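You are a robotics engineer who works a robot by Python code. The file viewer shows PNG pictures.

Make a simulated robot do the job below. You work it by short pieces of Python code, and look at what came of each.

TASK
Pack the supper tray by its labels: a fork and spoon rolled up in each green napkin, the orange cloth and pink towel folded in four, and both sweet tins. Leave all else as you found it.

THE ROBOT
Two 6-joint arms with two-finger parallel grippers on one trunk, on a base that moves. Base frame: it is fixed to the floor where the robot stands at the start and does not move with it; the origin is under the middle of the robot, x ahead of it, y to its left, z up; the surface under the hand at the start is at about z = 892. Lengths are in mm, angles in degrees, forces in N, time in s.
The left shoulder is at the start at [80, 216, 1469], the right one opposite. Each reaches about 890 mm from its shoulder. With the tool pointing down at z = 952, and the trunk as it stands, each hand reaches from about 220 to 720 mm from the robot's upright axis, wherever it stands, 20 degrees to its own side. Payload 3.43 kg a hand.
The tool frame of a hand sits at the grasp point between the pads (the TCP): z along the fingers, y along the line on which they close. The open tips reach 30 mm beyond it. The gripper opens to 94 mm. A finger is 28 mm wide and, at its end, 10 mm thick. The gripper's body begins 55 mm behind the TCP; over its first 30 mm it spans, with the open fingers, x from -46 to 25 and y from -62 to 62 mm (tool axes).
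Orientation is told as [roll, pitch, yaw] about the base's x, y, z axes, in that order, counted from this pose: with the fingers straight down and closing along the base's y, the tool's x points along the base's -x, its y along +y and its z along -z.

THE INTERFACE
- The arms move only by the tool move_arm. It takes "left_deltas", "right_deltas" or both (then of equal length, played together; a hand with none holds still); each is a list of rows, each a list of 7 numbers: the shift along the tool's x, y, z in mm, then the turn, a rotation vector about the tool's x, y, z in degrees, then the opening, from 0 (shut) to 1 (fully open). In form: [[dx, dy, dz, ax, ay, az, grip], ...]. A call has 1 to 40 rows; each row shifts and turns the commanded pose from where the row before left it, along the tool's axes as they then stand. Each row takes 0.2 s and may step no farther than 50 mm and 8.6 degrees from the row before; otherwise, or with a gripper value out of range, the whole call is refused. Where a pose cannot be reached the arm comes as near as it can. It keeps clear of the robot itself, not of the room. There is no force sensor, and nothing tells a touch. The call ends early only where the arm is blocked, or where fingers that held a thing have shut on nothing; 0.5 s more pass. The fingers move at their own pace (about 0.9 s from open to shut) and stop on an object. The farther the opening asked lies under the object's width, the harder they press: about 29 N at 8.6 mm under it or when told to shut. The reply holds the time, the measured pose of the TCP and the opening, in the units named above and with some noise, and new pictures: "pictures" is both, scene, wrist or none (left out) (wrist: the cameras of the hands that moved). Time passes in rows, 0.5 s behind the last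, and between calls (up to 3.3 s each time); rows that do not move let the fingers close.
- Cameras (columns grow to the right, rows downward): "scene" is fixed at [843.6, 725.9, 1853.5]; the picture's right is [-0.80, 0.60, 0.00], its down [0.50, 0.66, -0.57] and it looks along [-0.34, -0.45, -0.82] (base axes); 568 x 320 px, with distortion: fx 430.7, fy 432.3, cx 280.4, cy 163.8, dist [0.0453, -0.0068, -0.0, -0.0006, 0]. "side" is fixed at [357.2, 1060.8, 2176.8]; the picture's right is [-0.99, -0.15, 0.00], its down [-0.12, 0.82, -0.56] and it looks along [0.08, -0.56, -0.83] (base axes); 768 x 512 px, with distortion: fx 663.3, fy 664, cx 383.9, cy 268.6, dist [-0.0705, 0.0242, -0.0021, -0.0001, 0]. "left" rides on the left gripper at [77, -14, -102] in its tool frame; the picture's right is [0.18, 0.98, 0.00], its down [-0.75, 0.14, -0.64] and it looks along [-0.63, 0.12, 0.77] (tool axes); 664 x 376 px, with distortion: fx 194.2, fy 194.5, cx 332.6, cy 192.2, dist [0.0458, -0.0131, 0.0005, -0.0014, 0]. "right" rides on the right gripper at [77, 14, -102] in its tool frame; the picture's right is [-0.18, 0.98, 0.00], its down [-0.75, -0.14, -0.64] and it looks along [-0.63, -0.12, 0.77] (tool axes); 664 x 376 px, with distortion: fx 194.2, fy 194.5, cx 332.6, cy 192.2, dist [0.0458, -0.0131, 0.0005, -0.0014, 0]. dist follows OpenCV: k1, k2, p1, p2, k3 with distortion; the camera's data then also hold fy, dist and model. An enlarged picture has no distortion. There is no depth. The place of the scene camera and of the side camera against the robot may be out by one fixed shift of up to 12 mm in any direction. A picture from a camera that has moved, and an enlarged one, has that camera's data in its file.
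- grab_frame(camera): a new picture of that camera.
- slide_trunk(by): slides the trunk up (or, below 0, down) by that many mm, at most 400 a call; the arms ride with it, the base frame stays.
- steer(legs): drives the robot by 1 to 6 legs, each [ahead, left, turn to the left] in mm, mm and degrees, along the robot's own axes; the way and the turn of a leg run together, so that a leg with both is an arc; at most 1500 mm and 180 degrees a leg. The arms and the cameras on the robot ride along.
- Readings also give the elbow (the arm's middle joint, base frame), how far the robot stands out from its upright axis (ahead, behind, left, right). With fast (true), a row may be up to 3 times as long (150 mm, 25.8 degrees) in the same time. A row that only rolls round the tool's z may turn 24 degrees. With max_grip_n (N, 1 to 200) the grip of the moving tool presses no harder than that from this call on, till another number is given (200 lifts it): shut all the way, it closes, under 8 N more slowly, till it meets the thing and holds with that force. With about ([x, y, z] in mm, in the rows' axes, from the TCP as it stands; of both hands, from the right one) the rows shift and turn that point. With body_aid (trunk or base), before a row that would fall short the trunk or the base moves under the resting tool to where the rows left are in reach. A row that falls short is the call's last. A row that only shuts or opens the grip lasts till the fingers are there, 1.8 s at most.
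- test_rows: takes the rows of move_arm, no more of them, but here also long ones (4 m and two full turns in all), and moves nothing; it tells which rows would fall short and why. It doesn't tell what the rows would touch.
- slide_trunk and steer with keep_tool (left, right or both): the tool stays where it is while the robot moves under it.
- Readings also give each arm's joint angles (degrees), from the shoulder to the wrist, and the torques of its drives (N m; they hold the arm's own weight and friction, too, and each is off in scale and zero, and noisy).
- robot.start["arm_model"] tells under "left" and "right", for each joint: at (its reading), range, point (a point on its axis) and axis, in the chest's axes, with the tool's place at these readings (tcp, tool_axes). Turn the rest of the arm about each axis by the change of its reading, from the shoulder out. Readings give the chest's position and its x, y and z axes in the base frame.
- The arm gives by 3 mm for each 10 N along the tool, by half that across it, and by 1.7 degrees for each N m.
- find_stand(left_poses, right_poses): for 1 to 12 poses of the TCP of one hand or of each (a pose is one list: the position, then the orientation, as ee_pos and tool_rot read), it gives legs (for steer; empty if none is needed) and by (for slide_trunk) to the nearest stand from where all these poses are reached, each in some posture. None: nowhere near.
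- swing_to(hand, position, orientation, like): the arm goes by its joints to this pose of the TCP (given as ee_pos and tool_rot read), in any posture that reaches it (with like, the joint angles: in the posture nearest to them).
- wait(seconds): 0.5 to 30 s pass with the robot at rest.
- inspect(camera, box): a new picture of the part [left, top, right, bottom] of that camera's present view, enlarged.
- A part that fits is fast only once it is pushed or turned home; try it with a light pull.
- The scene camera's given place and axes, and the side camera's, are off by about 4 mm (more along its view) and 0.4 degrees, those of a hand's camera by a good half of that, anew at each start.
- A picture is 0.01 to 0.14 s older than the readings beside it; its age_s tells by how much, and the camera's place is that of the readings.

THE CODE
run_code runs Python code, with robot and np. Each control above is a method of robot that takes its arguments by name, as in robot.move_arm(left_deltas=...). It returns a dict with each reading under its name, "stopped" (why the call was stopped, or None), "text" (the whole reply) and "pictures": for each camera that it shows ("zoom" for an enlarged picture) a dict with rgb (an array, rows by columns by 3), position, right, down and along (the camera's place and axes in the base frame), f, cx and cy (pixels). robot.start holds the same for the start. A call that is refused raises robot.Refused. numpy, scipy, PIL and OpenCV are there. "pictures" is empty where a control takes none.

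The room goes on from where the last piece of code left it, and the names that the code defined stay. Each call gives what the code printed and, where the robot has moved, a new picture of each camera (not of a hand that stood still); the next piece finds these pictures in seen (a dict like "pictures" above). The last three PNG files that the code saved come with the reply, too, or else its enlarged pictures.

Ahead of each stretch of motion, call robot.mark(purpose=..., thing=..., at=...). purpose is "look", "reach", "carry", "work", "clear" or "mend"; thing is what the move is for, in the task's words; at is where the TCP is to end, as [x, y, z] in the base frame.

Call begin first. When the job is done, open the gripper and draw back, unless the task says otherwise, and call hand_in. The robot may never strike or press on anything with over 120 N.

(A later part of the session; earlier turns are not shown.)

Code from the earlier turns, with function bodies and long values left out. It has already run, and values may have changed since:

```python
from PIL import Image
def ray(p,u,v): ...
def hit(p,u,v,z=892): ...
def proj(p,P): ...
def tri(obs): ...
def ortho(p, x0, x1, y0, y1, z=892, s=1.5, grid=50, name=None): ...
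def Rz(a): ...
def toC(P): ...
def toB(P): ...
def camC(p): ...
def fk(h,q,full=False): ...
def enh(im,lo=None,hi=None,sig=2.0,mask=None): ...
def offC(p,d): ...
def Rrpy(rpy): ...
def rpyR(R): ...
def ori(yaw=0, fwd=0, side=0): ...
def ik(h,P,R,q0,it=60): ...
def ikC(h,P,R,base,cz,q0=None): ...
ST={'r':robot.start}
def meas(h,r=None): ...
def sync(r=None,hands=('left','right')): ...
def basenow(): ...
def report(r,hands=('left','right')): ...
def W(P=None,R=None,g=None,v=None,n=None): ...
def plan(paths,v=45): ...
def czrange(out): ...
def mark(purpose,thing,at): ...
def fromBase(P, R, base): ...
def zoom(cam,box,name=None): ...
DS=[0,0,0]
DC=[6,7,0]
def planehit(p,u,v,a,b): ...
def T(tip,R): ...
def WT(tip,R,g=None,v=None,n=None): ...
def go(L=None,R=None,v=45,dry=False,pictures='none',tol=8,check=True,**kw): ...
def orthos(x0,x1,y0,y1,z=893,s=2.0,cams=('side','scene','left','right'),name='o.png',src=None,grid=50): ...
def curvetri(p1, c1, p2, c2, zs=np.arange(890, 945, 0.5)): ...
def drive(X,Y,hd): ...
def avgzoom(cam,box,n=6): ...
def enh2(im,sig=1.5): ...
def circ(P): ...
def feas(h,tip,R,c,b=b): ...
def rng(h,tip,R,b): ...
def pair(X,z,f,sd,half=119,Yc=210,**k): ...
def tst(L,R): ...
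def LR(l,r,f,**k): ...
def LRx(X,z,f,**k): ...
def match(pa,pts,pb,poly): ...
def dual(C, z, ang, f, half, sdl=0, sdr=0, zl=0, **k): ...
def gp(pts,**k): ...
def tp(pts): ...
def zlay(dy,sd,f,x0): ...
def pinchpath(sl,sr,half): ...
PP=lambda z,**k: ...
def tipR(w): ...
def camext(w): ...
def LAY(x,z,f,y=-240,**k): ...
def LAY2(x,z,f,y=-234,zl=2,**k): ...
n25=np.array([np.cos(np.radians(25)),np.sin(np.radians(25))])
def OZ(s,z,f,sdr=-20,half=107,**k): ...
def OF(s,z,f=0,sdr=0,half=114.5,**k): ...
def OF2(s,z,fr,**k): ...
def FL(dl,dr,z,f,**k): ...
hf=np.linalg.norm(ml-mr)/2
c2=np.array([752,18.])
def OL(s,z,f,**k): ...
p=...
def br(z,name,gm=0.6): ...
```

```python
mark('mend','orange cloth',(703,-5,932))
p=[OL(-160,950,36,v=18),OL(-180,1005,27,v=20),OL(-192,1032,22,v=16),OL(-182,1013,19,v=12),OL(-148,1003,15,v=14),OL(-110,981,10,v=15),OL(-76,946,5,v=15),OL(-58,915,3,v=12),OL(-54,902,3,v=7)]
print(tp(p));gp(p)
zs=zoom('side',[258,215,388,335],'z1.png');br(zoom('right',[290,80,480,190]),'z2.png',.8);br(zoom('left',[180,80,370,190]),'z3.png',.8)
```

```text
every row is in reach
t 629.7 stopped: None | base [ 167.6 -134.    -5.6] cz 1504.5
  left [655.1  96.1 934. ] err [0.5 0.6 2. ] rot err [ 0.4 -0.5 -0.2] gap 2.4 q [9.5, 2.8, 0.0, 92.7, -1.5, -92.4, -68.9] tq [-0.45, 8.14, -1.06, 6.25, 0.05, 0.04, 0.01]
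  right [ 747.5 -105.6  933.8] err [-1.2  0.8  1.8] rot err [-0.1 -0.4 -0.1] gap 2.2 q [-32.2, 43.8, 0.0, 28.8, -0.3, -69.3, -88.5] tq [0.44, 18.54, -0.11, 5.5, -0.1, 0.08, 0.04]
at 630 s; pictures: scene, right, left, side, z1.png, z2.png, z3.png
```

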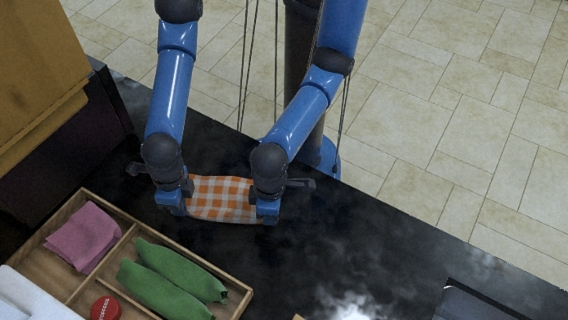

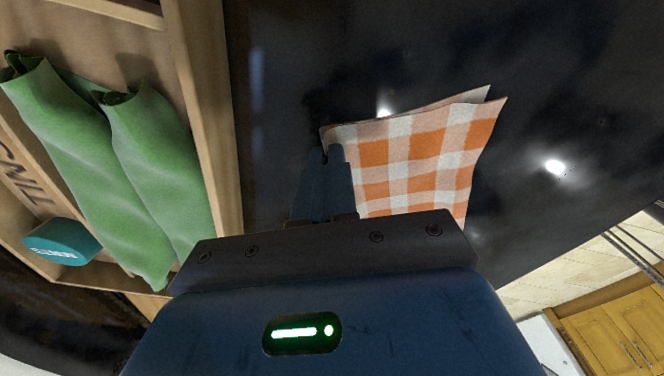

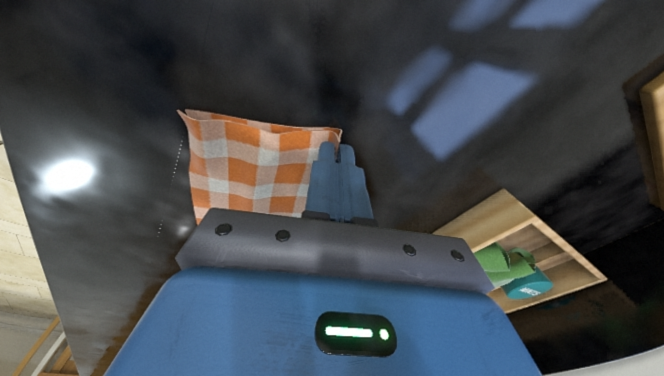

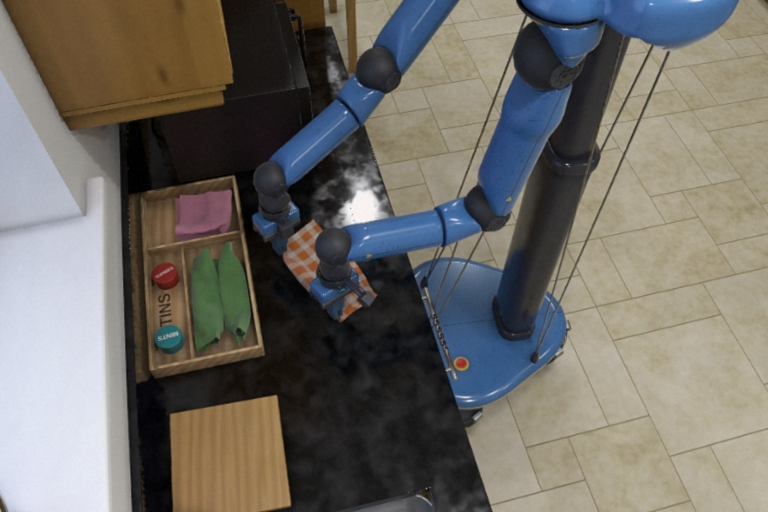

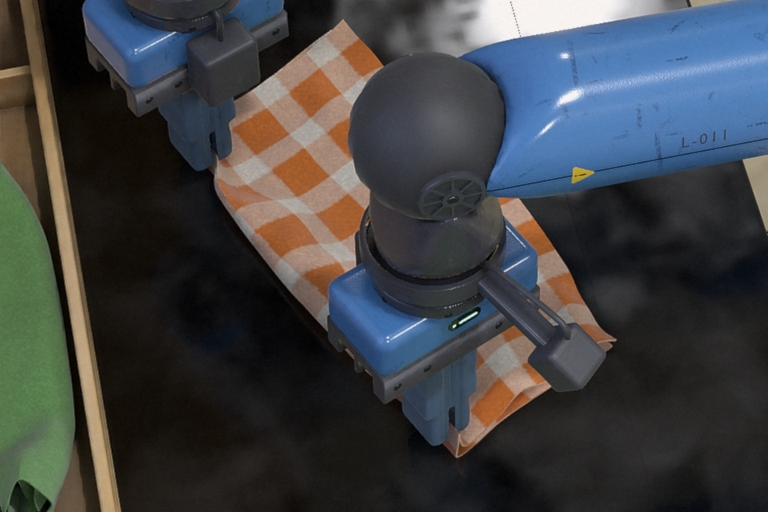

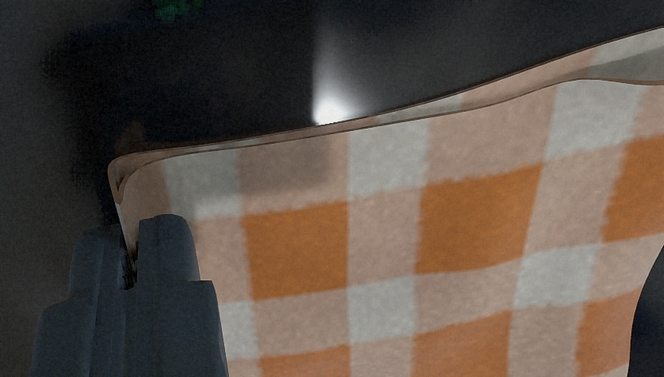

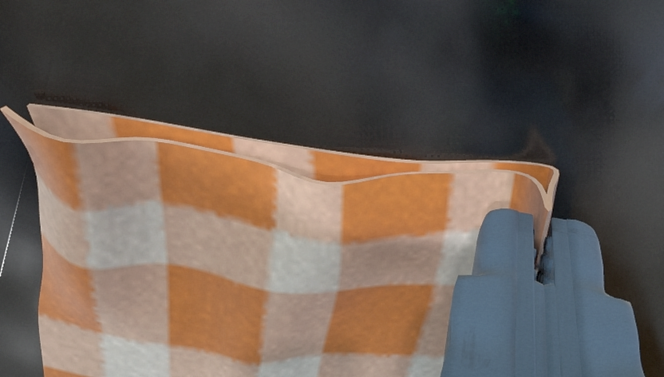

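```python
mark('clear','orange cloth',(680,-15,1010))
p=[OL(-44,902.5,5,g=34,n=4),OL(-44,903,5,g=34,n=1),OL(-46,935,5,g=34,v=14),dual((680,-18),985,0,10,95,sdl=-6,sdr=6,g=44,v=28)]
print(tp(p));gp(p)
orthos(520,800,-200,160,896,2.6,['side','scene','left','right'],'o1.png',50)
```

```text
every row is in reach
t 633.1 stopped: None | base [ 167.6 -134.    -5.6] cz 1504.4
  left [ 674.7   80.6 1016. ] err [-0.1  0.5  1.6] rot err [ 0.  -0.2 -0.4] gap 44.5 q [11.4, 3.4, 0.0, 106.2, 7.1, -100.0, -94.7] tq [0.34, 9.46, -1.23, 5.96, 0.18, 0.16, -0.1]
  right [ 673.5 -116.6 1015.4] err [-1.3 -0.4  1. ] rot err [-0.1  0.3 -0.2] gap 45.0 q [-34.5, 19.0, 0.0, 85.3, 0.5, -92.9, -61.6] tq [0.31, 15.36, -0.14, 7.17, -0.07, 0.18, 0.01]
at 633 s; pictures: scene, right, left, side, o1.png
```

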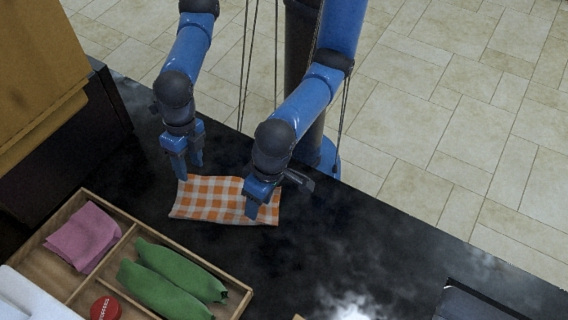

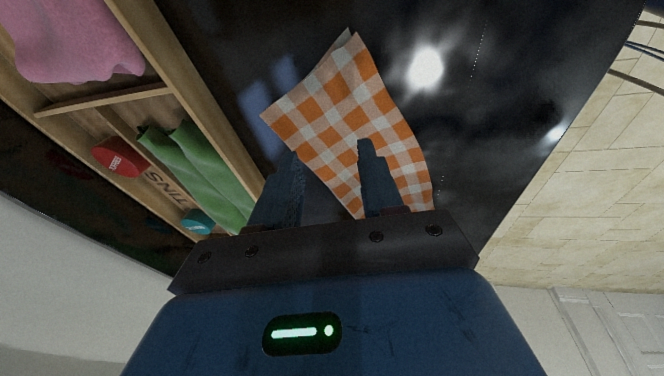

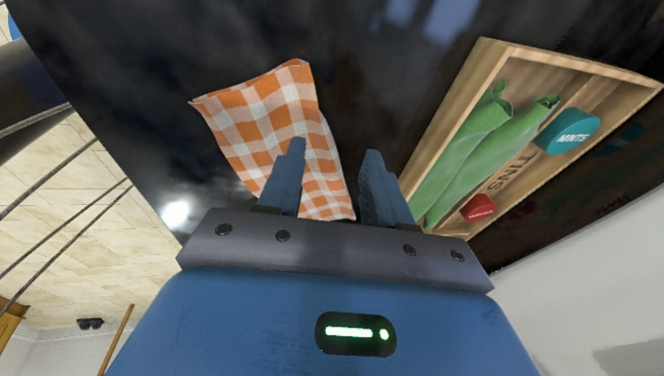

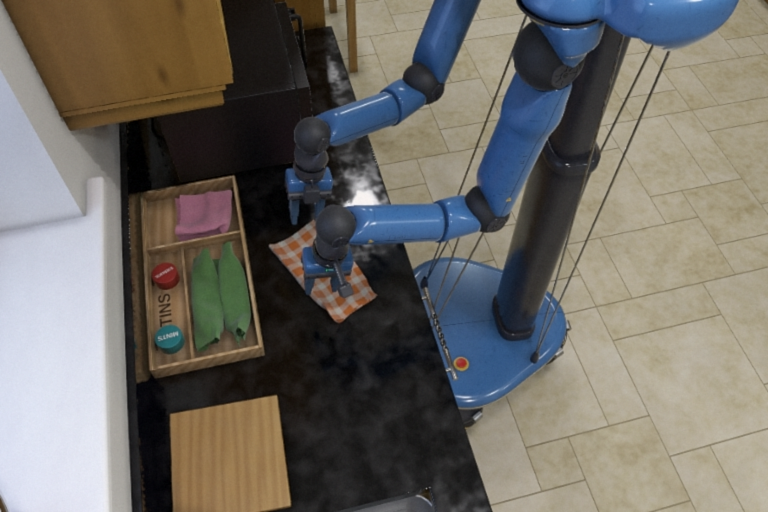

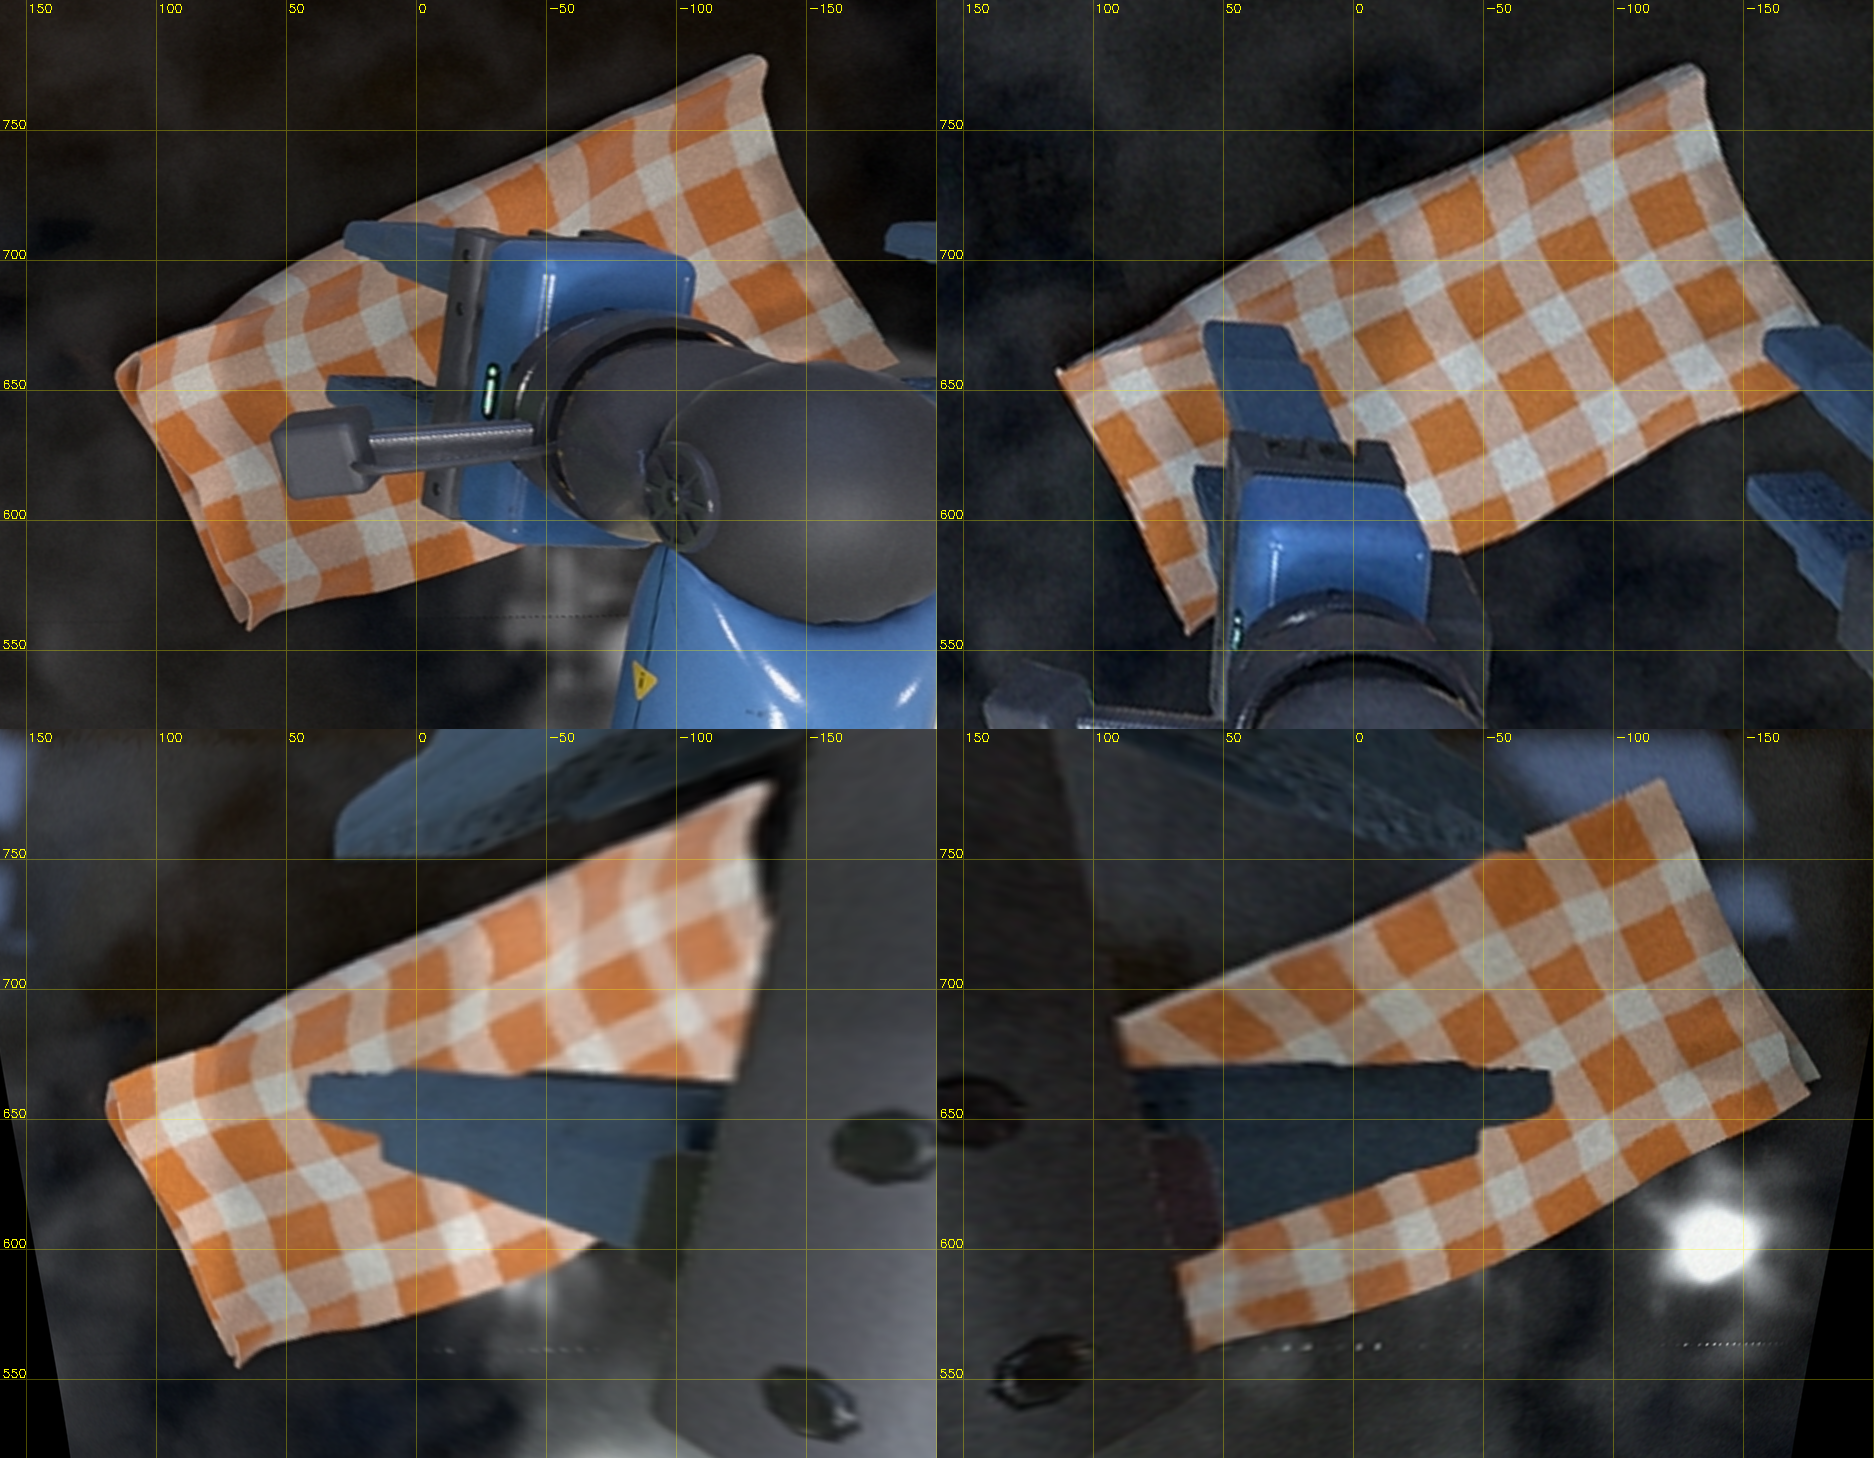

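```python
CM=(659.3,-29.5)
PO=lambda z,**k: dual(CM,z,-66.6,0,43,sdl=-15,sdr=15,**k)
pre=[dual((668,-24),962,-40,6,62,sdl=-13,sdr=13,g=46),PO(925,g=46),PO(896.7,g=46,v=12)]
print(tp(pre))
lift=[PO(930,v=12),dual(CM,985,-62,0,43,sdl=-15,sdr=15,v=18),dual((680,-45),1030,-38,14,43,sdl=-15,sdr=15,v=20),dual((740,-110),1062,-8,34,43,sdl=-16,sdr=12,v=25)]
print(tp(pre+lift))
```

```text
every row is in reach
every row is in reach
at 633 s; pictures: scene, side
```

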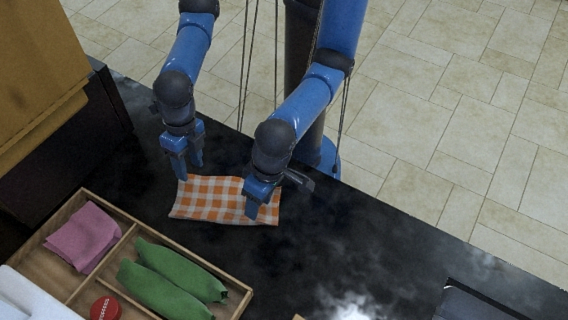

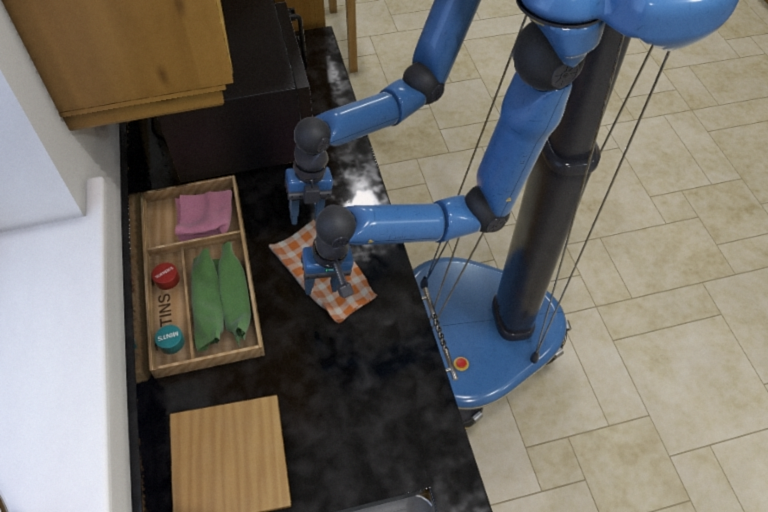

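```python
mark('reach','orange cloth',(659,-30,926))
gp(pre)
zl=zoom('left',[90,60,560,230],'z1.png');zr=zoom('right',[110,60,580,230],'z2.png')
```

```text
t 636.0 stopped: None | base [ 167.6 -134.    -5.6] cz 1504.5
  left [706.2  -9.2 927.7] err [0.3 0.1 2. ] rot err [ 0.1 -0.1  0.1] gap 44.5 q [-0.6, 22.5, 0.0, 63.7, 7.3, -99.2, -149.7] tq [0.4, 13.33, -1.36, 6.01, 0.21, -0.22, -0.07]
  right [611.1 -49.7 926.5] err [-1.6 -0.1  0.8] rot err [ 0.  -0.1 -0.2] gap 45.0 q [-46.9, 14.6, 0.0, 75.1, -4.7, -75.3, 18.4] tq [0.36, 13.58, -0.16, 6.73, -0.07, 0.26, -0.03]
at 636 s; pictures: scene, right, left, side, z1.png, z2.png
```

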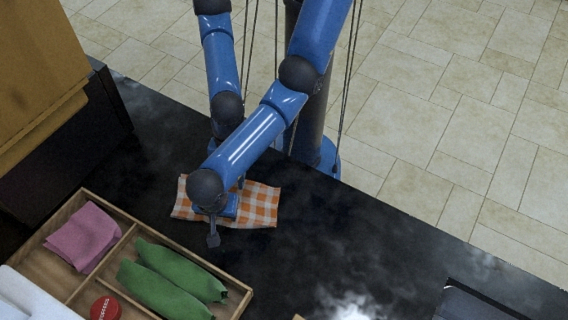

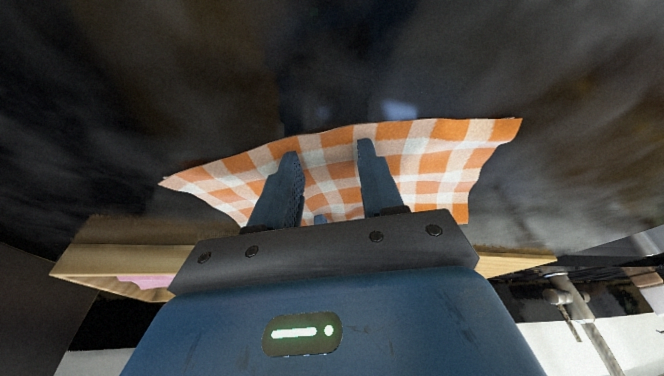

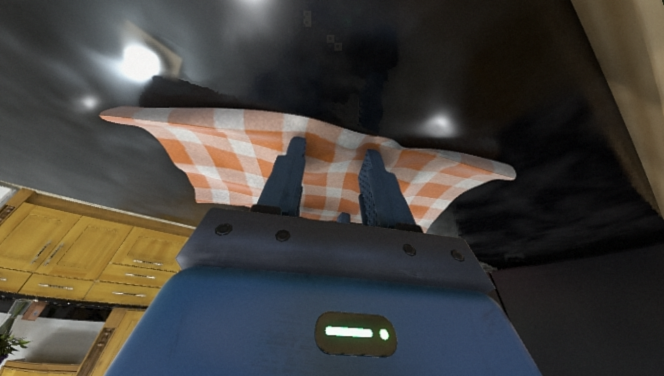

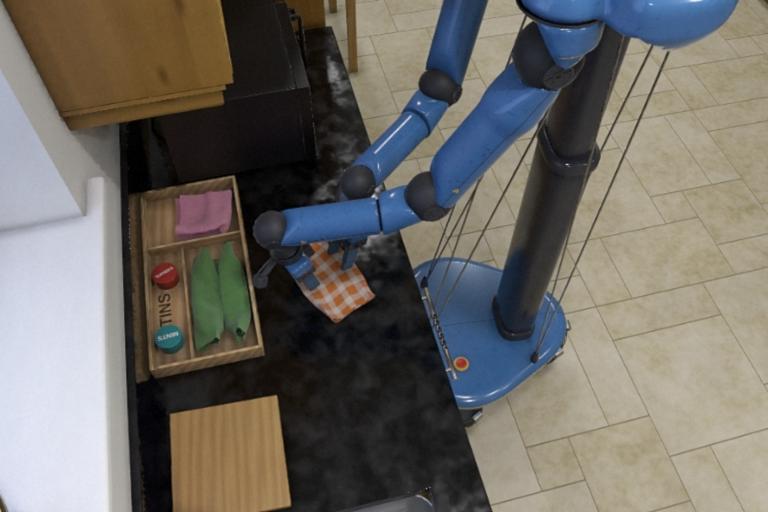

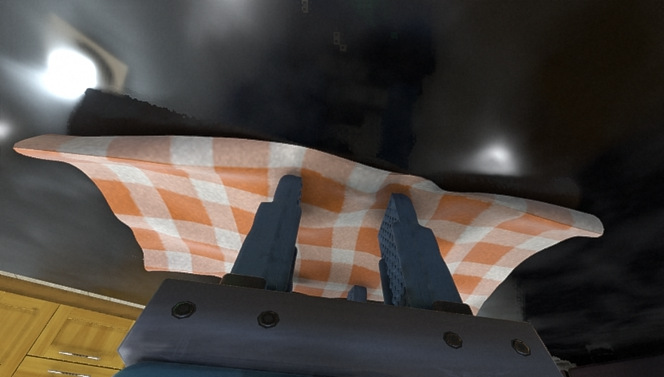

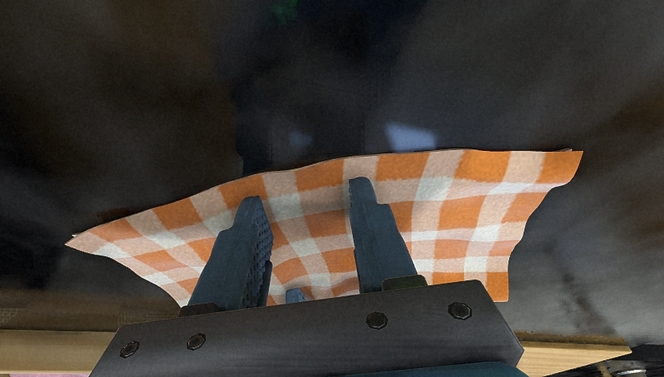

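```python
mark('work','orange cloth',(659,-30,925))
gp([PO(895.5,g=46,n=1),PO(895.5,g=0,n=5),PO(895.5,g=0,n=2)],max_grip_n=6)
gp([PO(896,g=0,n=2)],max_grip_n=22)
zl=zoom('left',[120,60,540,230],'z1.png');zr=zoom('right',[140,60,560,230],'z2.png')
```

```text
t 654.4 stopped: None | base [ 167.6 -134.    -5.6] cz 1504.5
  left [706.3  -9.5 926.9] err [ 0.4 -0.1  2.4] rot err [-0.  -0.4 -0. ] gap 9.1 q [-0.6, 22.4, 0.0, 63.8, 7.4, -98.7, -149.9] tq [0.42, 12.86, -1.21, 4.96, 0.09, -0.14, -0.08]
  right [611.4 -49.3 926.1] err [-1.3  0.3  1.6] rot err [-0.1 -0.2 -0.2] gap 2.6 q [-46.9, 14.8, 0.0, 74.7, -4.9, -75.3, 18.5] tq [0.39, 12.1, -0.19, 6.02, -0.02, 0.06, 0.02]
t 655.6 stopped: None | base [ 167.6 -134.    -5.6] cz 1504.5
  left [705.9  -8.9 927.5] err [-0.   0.5  2.5] rot err [-0.  -0.4 -0.2] gap 3.4 q [-0.6, 22.3, 0.0, 64.0, 7.4, -98.9, -150.1] tq [0.81, 13.31, -1.12, 5.05, -0.01, 0.14, -0.08]
  right [611.4 -49.2 926.1] err [-1.3  0.4  1.1] rot err [-0.1 -0.2 -0.2] gap 2.2 q [-46.9, 14.8, 0.0, 74.7, -4.9, -75.2, 18.5] tq [0.1, 12.24, -0.08, 5.84, -0.06, 0.03, 0.05]
at 656 s; pictures: scene, right, left, side, z1.png, z2.png
```

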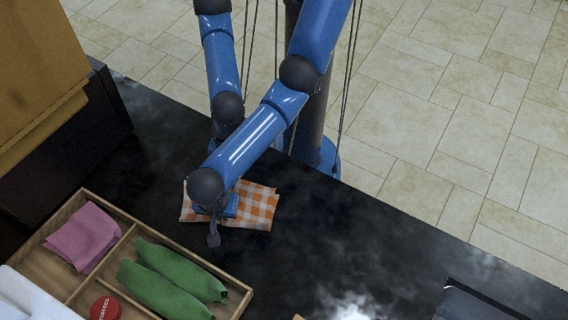

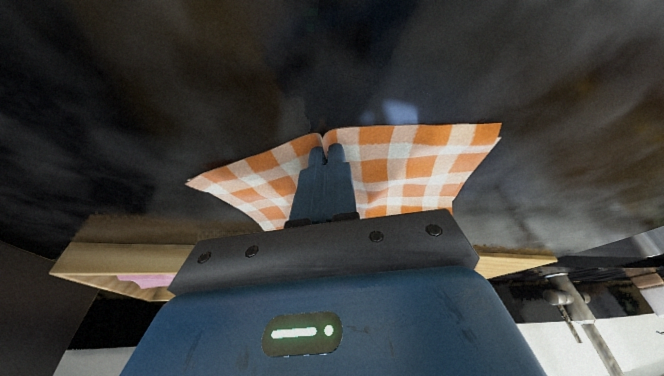

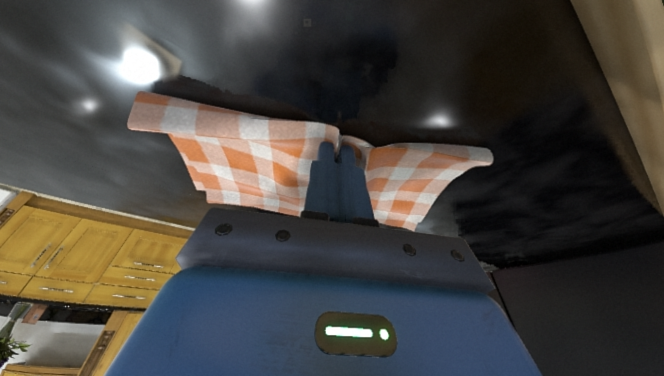

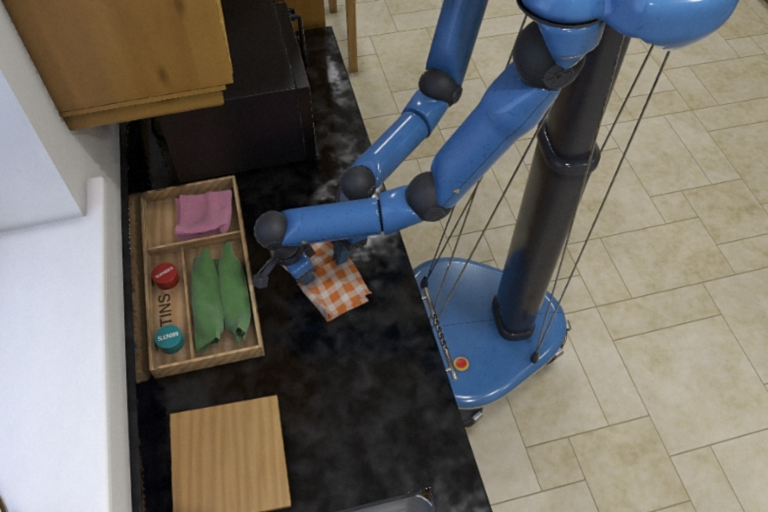

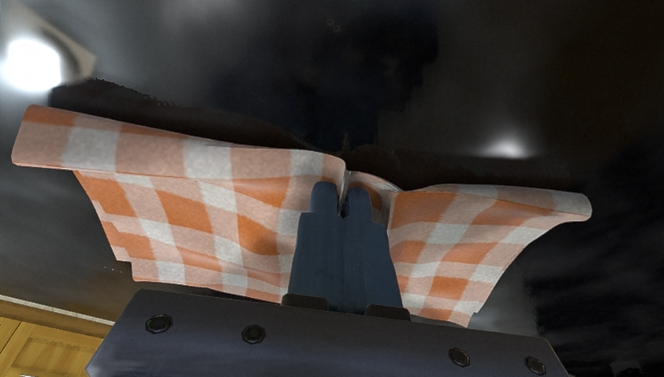

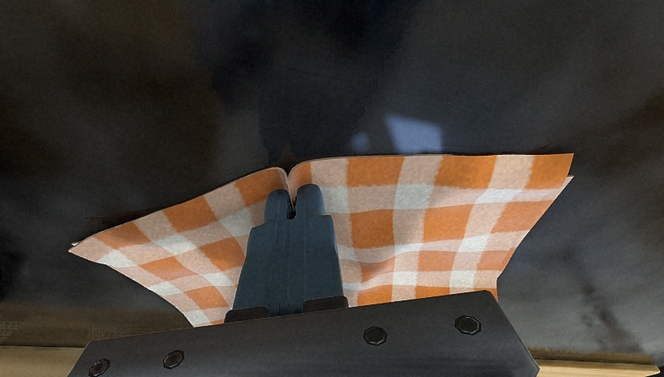

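```python
br(zoom('right',[280,108,380,168]),'z1.png',.55);br(zoom('left',[290,105,400,170]),'z2.png',.7);zs=zoom('side',[270,225,385,330],'z3.png')
```

```text
at 656 s; pictures: z1.png, z2.png, z3.png
```

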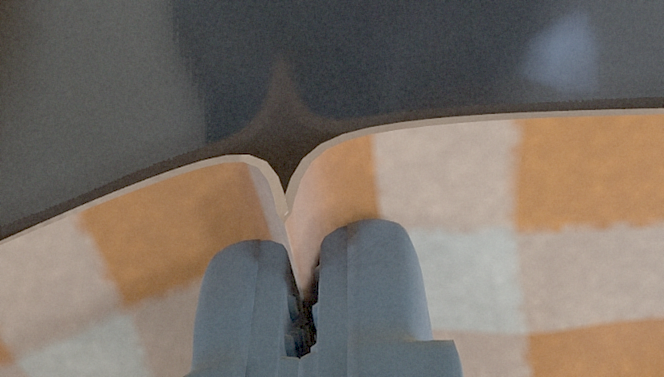

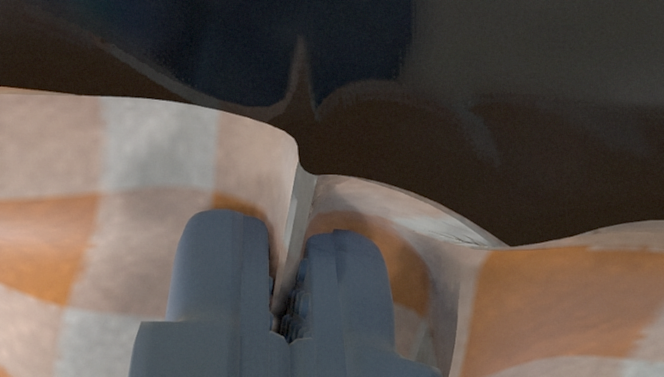

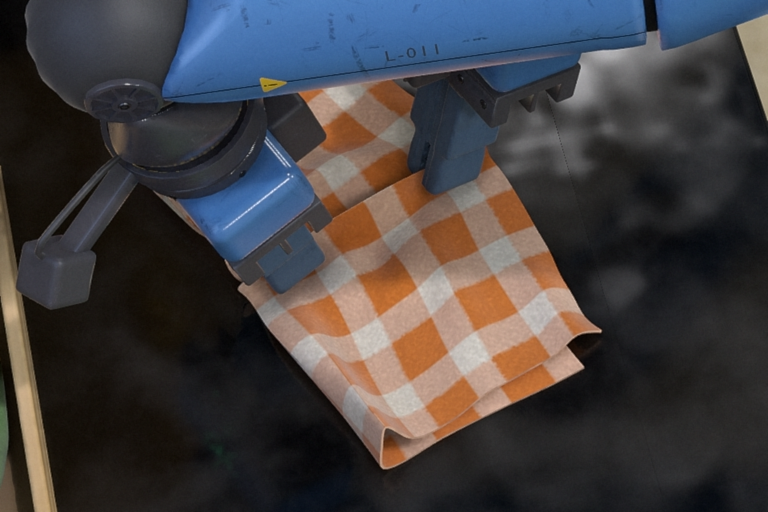

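```python
Q2=Rz(-66.6);nn=Q2[:,1]
rt0=np.array([*CM,0])-43*nn
def RP(d,z,sd,**k): return WT(rt0+d*nn+[0,0,z],Q2@ori(90,0,sd),**k)
Rp=[RP(0,895.3,15,g=46,n=5),RP(0,895.3,15,g=46,n=1),RP(8,906,17,g=46,v=8),RP(18,905,20,g=46,v=10),RP(18,894,20,g=46,v=6)]
print(tst(None,Rp))
mark('mend','orange cloth',rt0+18*nn+[0,0,922])
go(None,Rp,max_grip_n=22)
br(zoom('right',[200,90,500,220]),'z1.png',.7);zs=zoom('side',[270,225,385,330],'z3.png')
```

```text
every row is in reach
t 664.5 stopped: None | base [ 167.6 -134.    -5.7] cz 1504.6
  right [625.8 -43.4 927. ] err [-1.1  0.1  4.8] rot err [ 0.2 -0.4 -0.2] gap 46.2 q [-46.9, 14.6, 0.0, 74.1, -6.5, -69.4, 19.0] tq [-0.51, 9.21, -0.06, 4.39, 0.19, -0.19, 0.09]
at 665 s; pictures: scene, right, side, z1.png, z3.png
```

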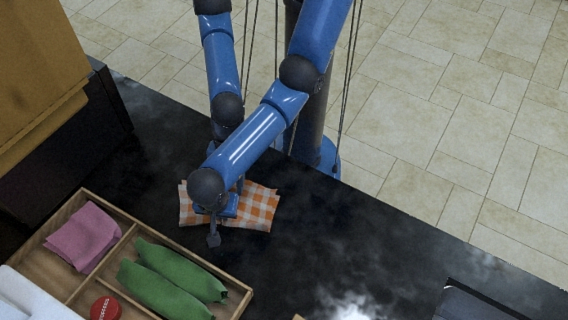

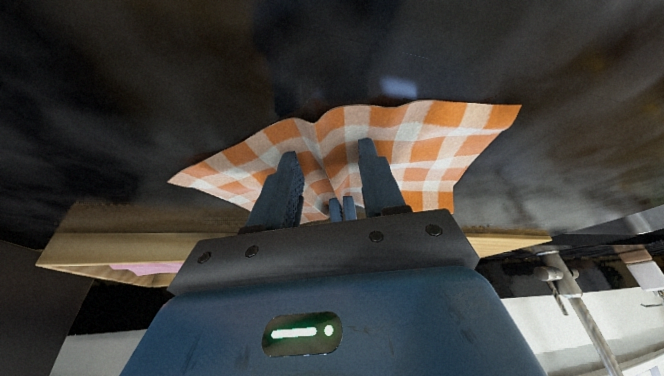

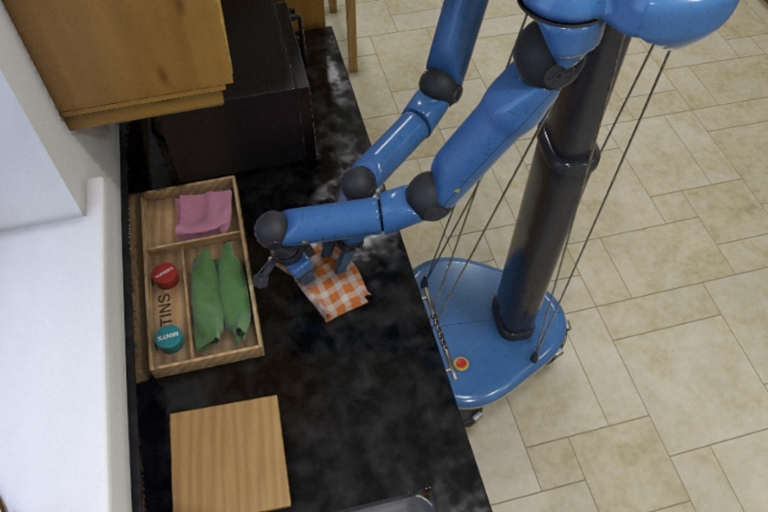

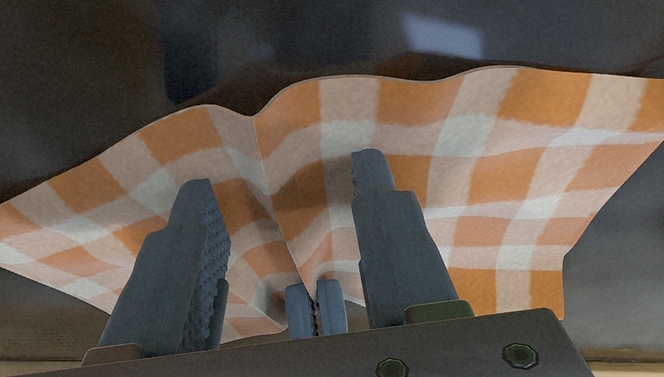

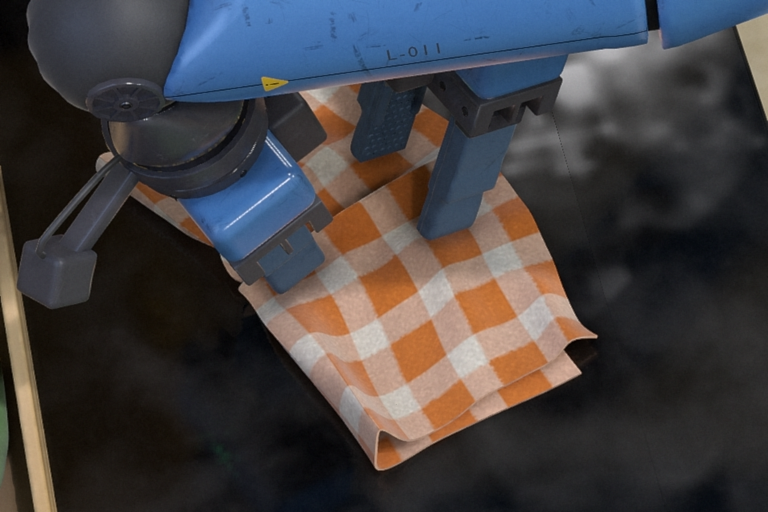

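```python
go(None,[RP(18,895,20,g=40,n=1),RP(18,895,20,g=0,n=10),RP(18,895.5,20,g=0,n=3)],max_grip_n=22)
br(zoom('right',[200,90,500,220]),'z1.png',.7);zs=zoom('side',[270,225,385,330],'z3.png');br(zoom('right',[280,95,380,160]),'z2.png',.55)
```

```text
t 669.4 stopped: None | base [ 167.6 -134.    -5.6] cz 1504.4
  right [625.8 -42.9 927.2] err [-1.1  0.6  3.5] rot err [ 0.4 -0.3  0. ] gap 3.5 q [-46.8, 14.5, 0.0, 74.3, -6.1, -69.3, 18.8] tq [0.79, 10.25, -0.05, 4.59, -0.17, -0.05, 0.01]
at 669 s; pictures: scene, right, side, z1.png, z3.png, z2.png
```

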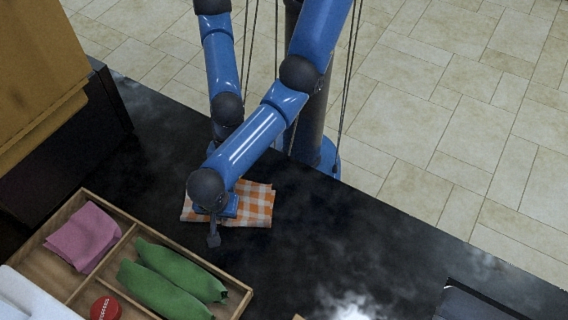

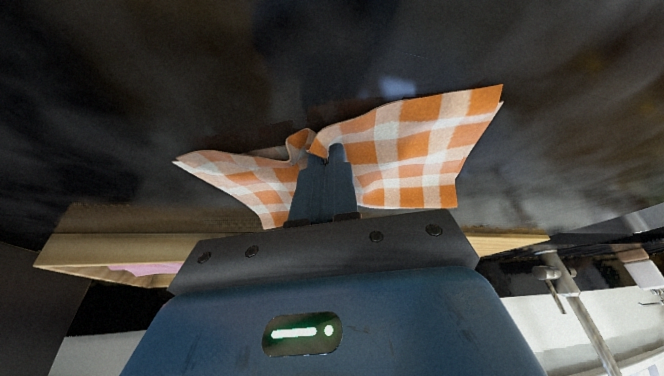

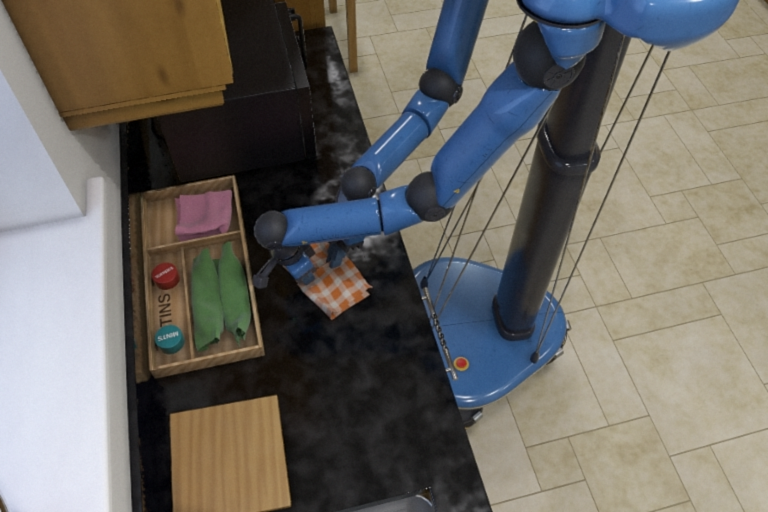

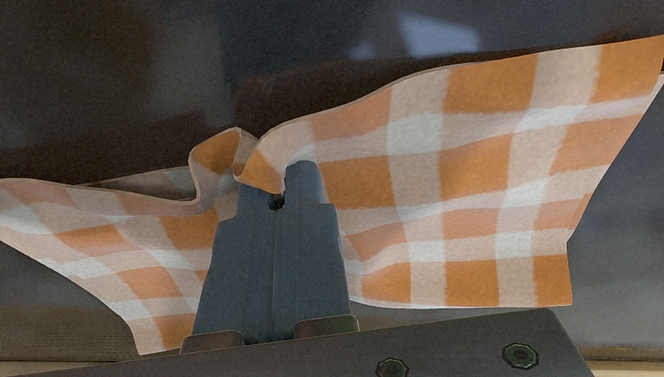

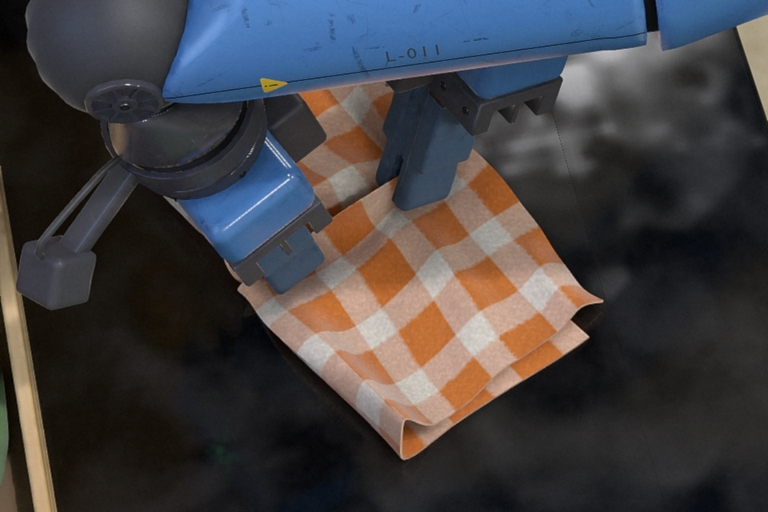

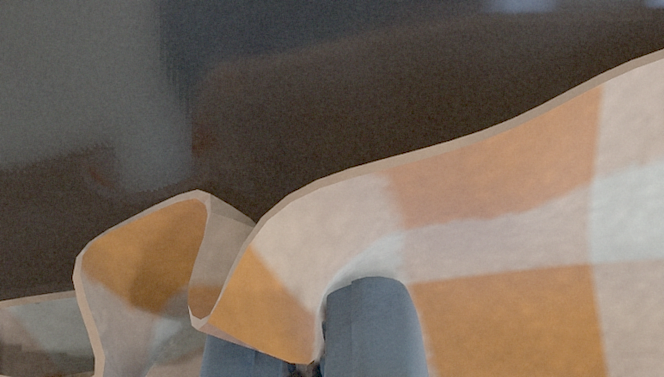

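```python
C2=np.array(CM)+9*nn[:2]
lift=[dual(C2,925,-66.6,0,34,sdl=-15,sdr=20,v=11),dual(C2,985,-62,0,34,sdl=-15,sdr=20,v=16),dual((685,-45),1030,-38,14,34,sdl=-16,sdr=19,v=18),dual((720,-90),1055,-10,30,34,sdl=-19,sdr=16,v=22)]
print(tp(lift))
mark('carry','orange cloth',(705,-88,1080))
gp(lift)
br(zoom('left',[210,50,430,220]),'z1.png',.8);br(zoom('right',[240,40,460,210]),'z2.png',.8);zc=zoom('scene',[130,140,260,250],'z3.png')
```

```text
every row is in reach
t 673.0 stopped: None | base [ 167.6 -134.    -5.6] cz 1504.4
  left [ 713.8  -44.3 1081.5] err [0.1 0.1 1.9] rot err [ 0.1 -0.4 -0.1] gap 3.2 q [1.4, 3.2, 0.0, 112.4, 21.7, -87.3, -96.4] tq [0.64, 9.44, -0.84, 6.04, 0.54, 0.42, -0.06]
  right [ 696.8 -129.2 1080.7] err [-1.6 -0.1  0.7] rot err [ 0.1 -0.2 -0. ] gap 3.5 q [-34.1, 11.2, 0.0, 102.7, -4.8, -80.4, -56.7] tq [-0.12, 12.45, -0.13, 7.49, -0.25, 0.58, 0.01]
at 674 s; pictures: scene, right, left, side, z1.png, z2.png, z3.png
```

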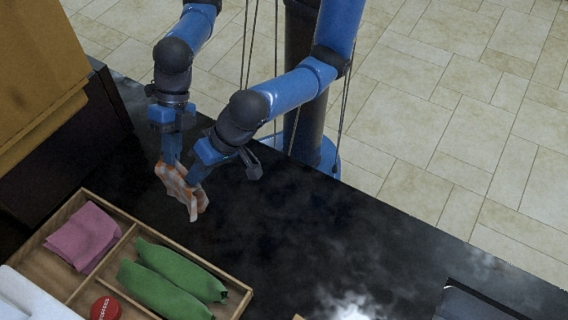

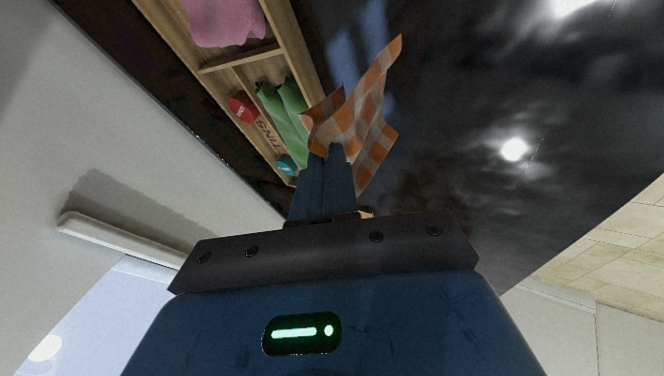

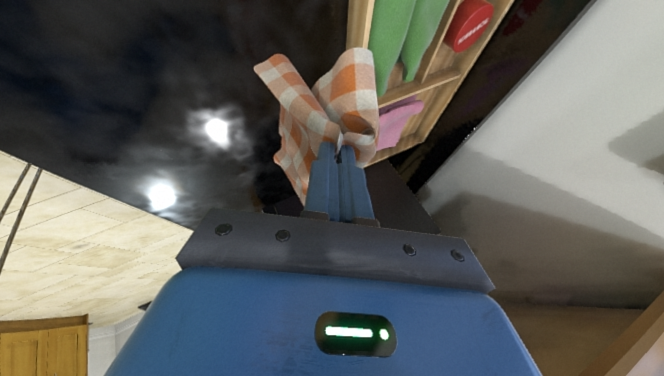

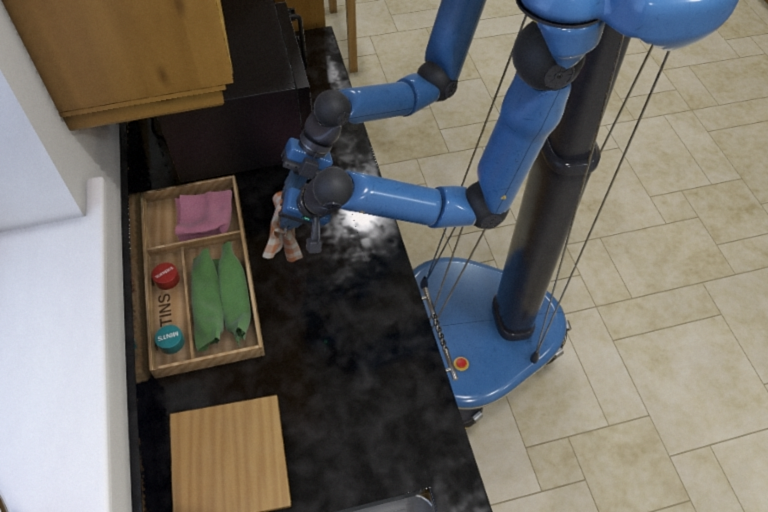

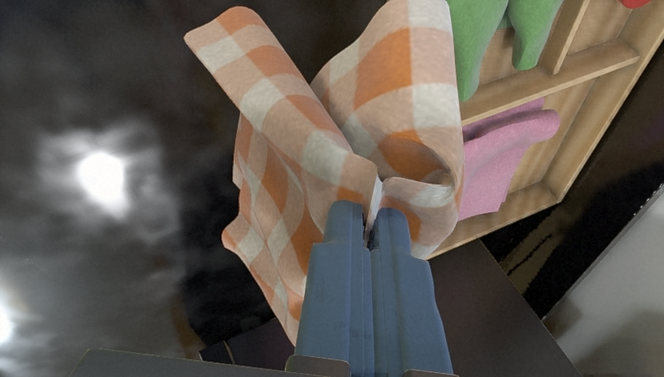

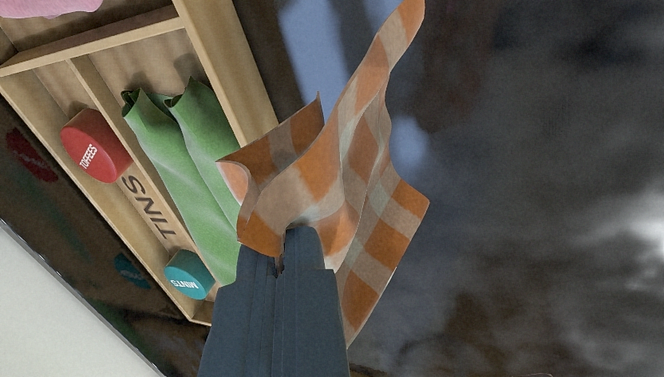

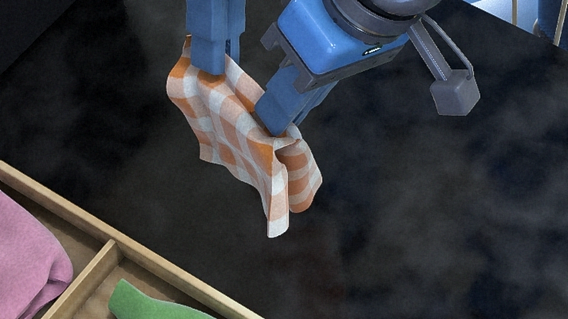

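```python
zl=zoom('left',[225,35,405,215]);zr=zoom('right',[270,20,450,200]);zs=zoom('side',[235,180,335,275]);zc=zoom('scene',[135,145,235,235])
for z,nm in((zl,'z1.png'),(zr,'z2.png')): br(z,nm,.8)
Image.fromarray(np.hstack([np.array(Image.fromarray(z['rgb']).crop((0,0,768,512))) for z in (zs,zc)])).save('z3.png')
```

```text
at 675 s; pictures: z1.png, z2.png, z3.png
```

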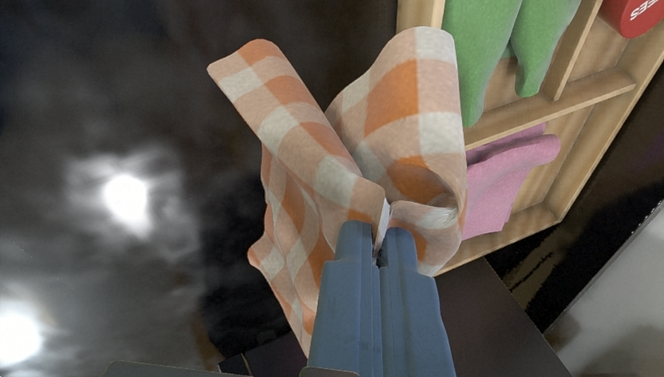

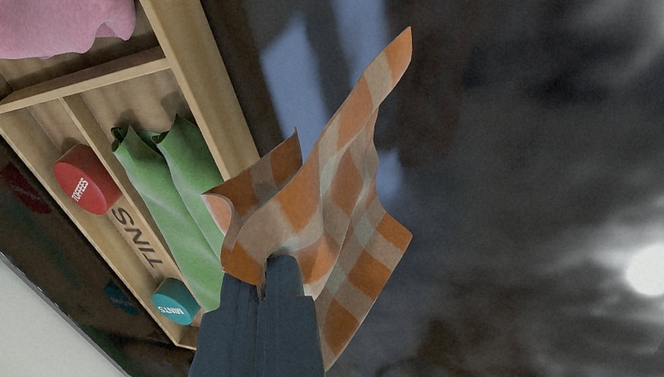

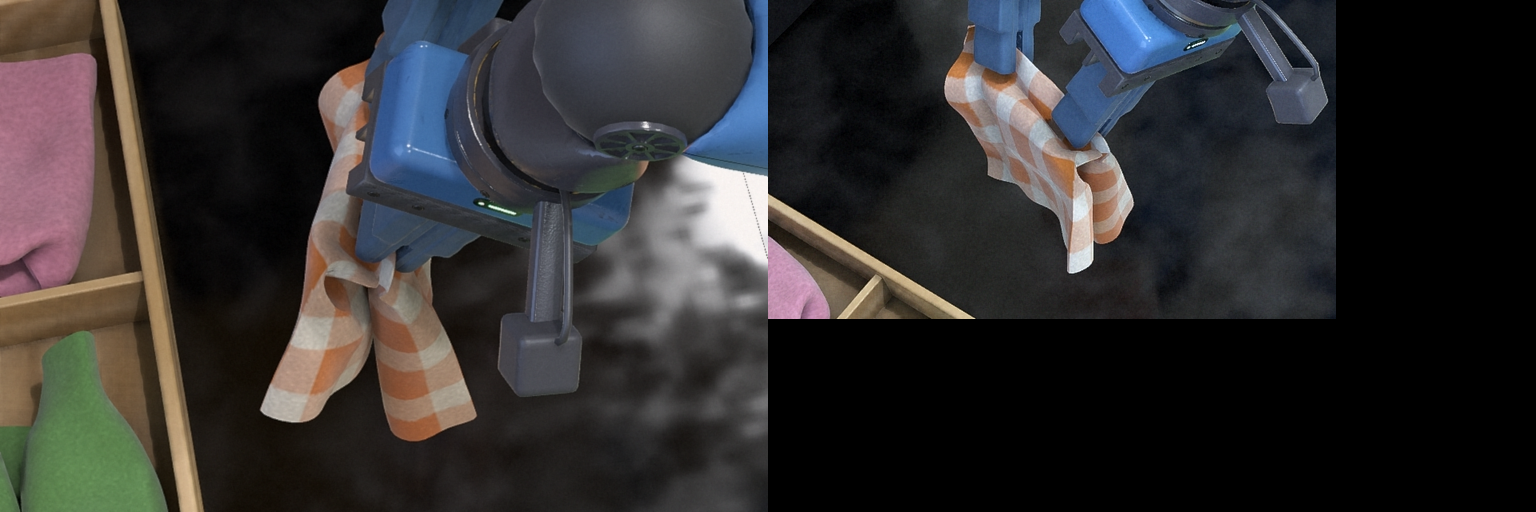

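```python
L_=camC(zl);R_=camC(zr);S_=offC(zs,DS);C_=offC(zc,DC)
print('near crease',tri([(L_,260,40),(S_,410,440)]),tri([(L_,207,68),(S_,477,417)]))
print('far crease',tri([(L_,450,35),(S_,260,411)]))
print('near open',tri([(R_,411,27),(L_,250,257)]))
print('far open',tri([(R_,296,127),(C_,222,176)]))
for h in('left','right'): P,R=meas(h,ST['r']);print(h,P+30*R[:,2])
za=offC(zoom('side',[165,180,245,250],'z1.png'),DS);zb=offC(zoom('scene',[35,190,135,280],'z2.png'),DC)
```

```text
near crease (array([735.9, -52.9, 920.5]), [2.3, 2.3]) (array([706.1, -52.6, 929.7]), [1.6, 1.6])
far crease (array([793.5, -28. , 994.1]), [2.2, 2.2])
near open (array([ 690.4, -163. ,  951.8]), [0.5, 0.5])
far open (array([ 748.6, -136. ,  958.8]), [1.5, 1.5])
left [ 726.2  -56.4 1057. ]
right [ 712.6 -123.6 1055.8]
at 675 s; pictures: z1.png, z2.png
```

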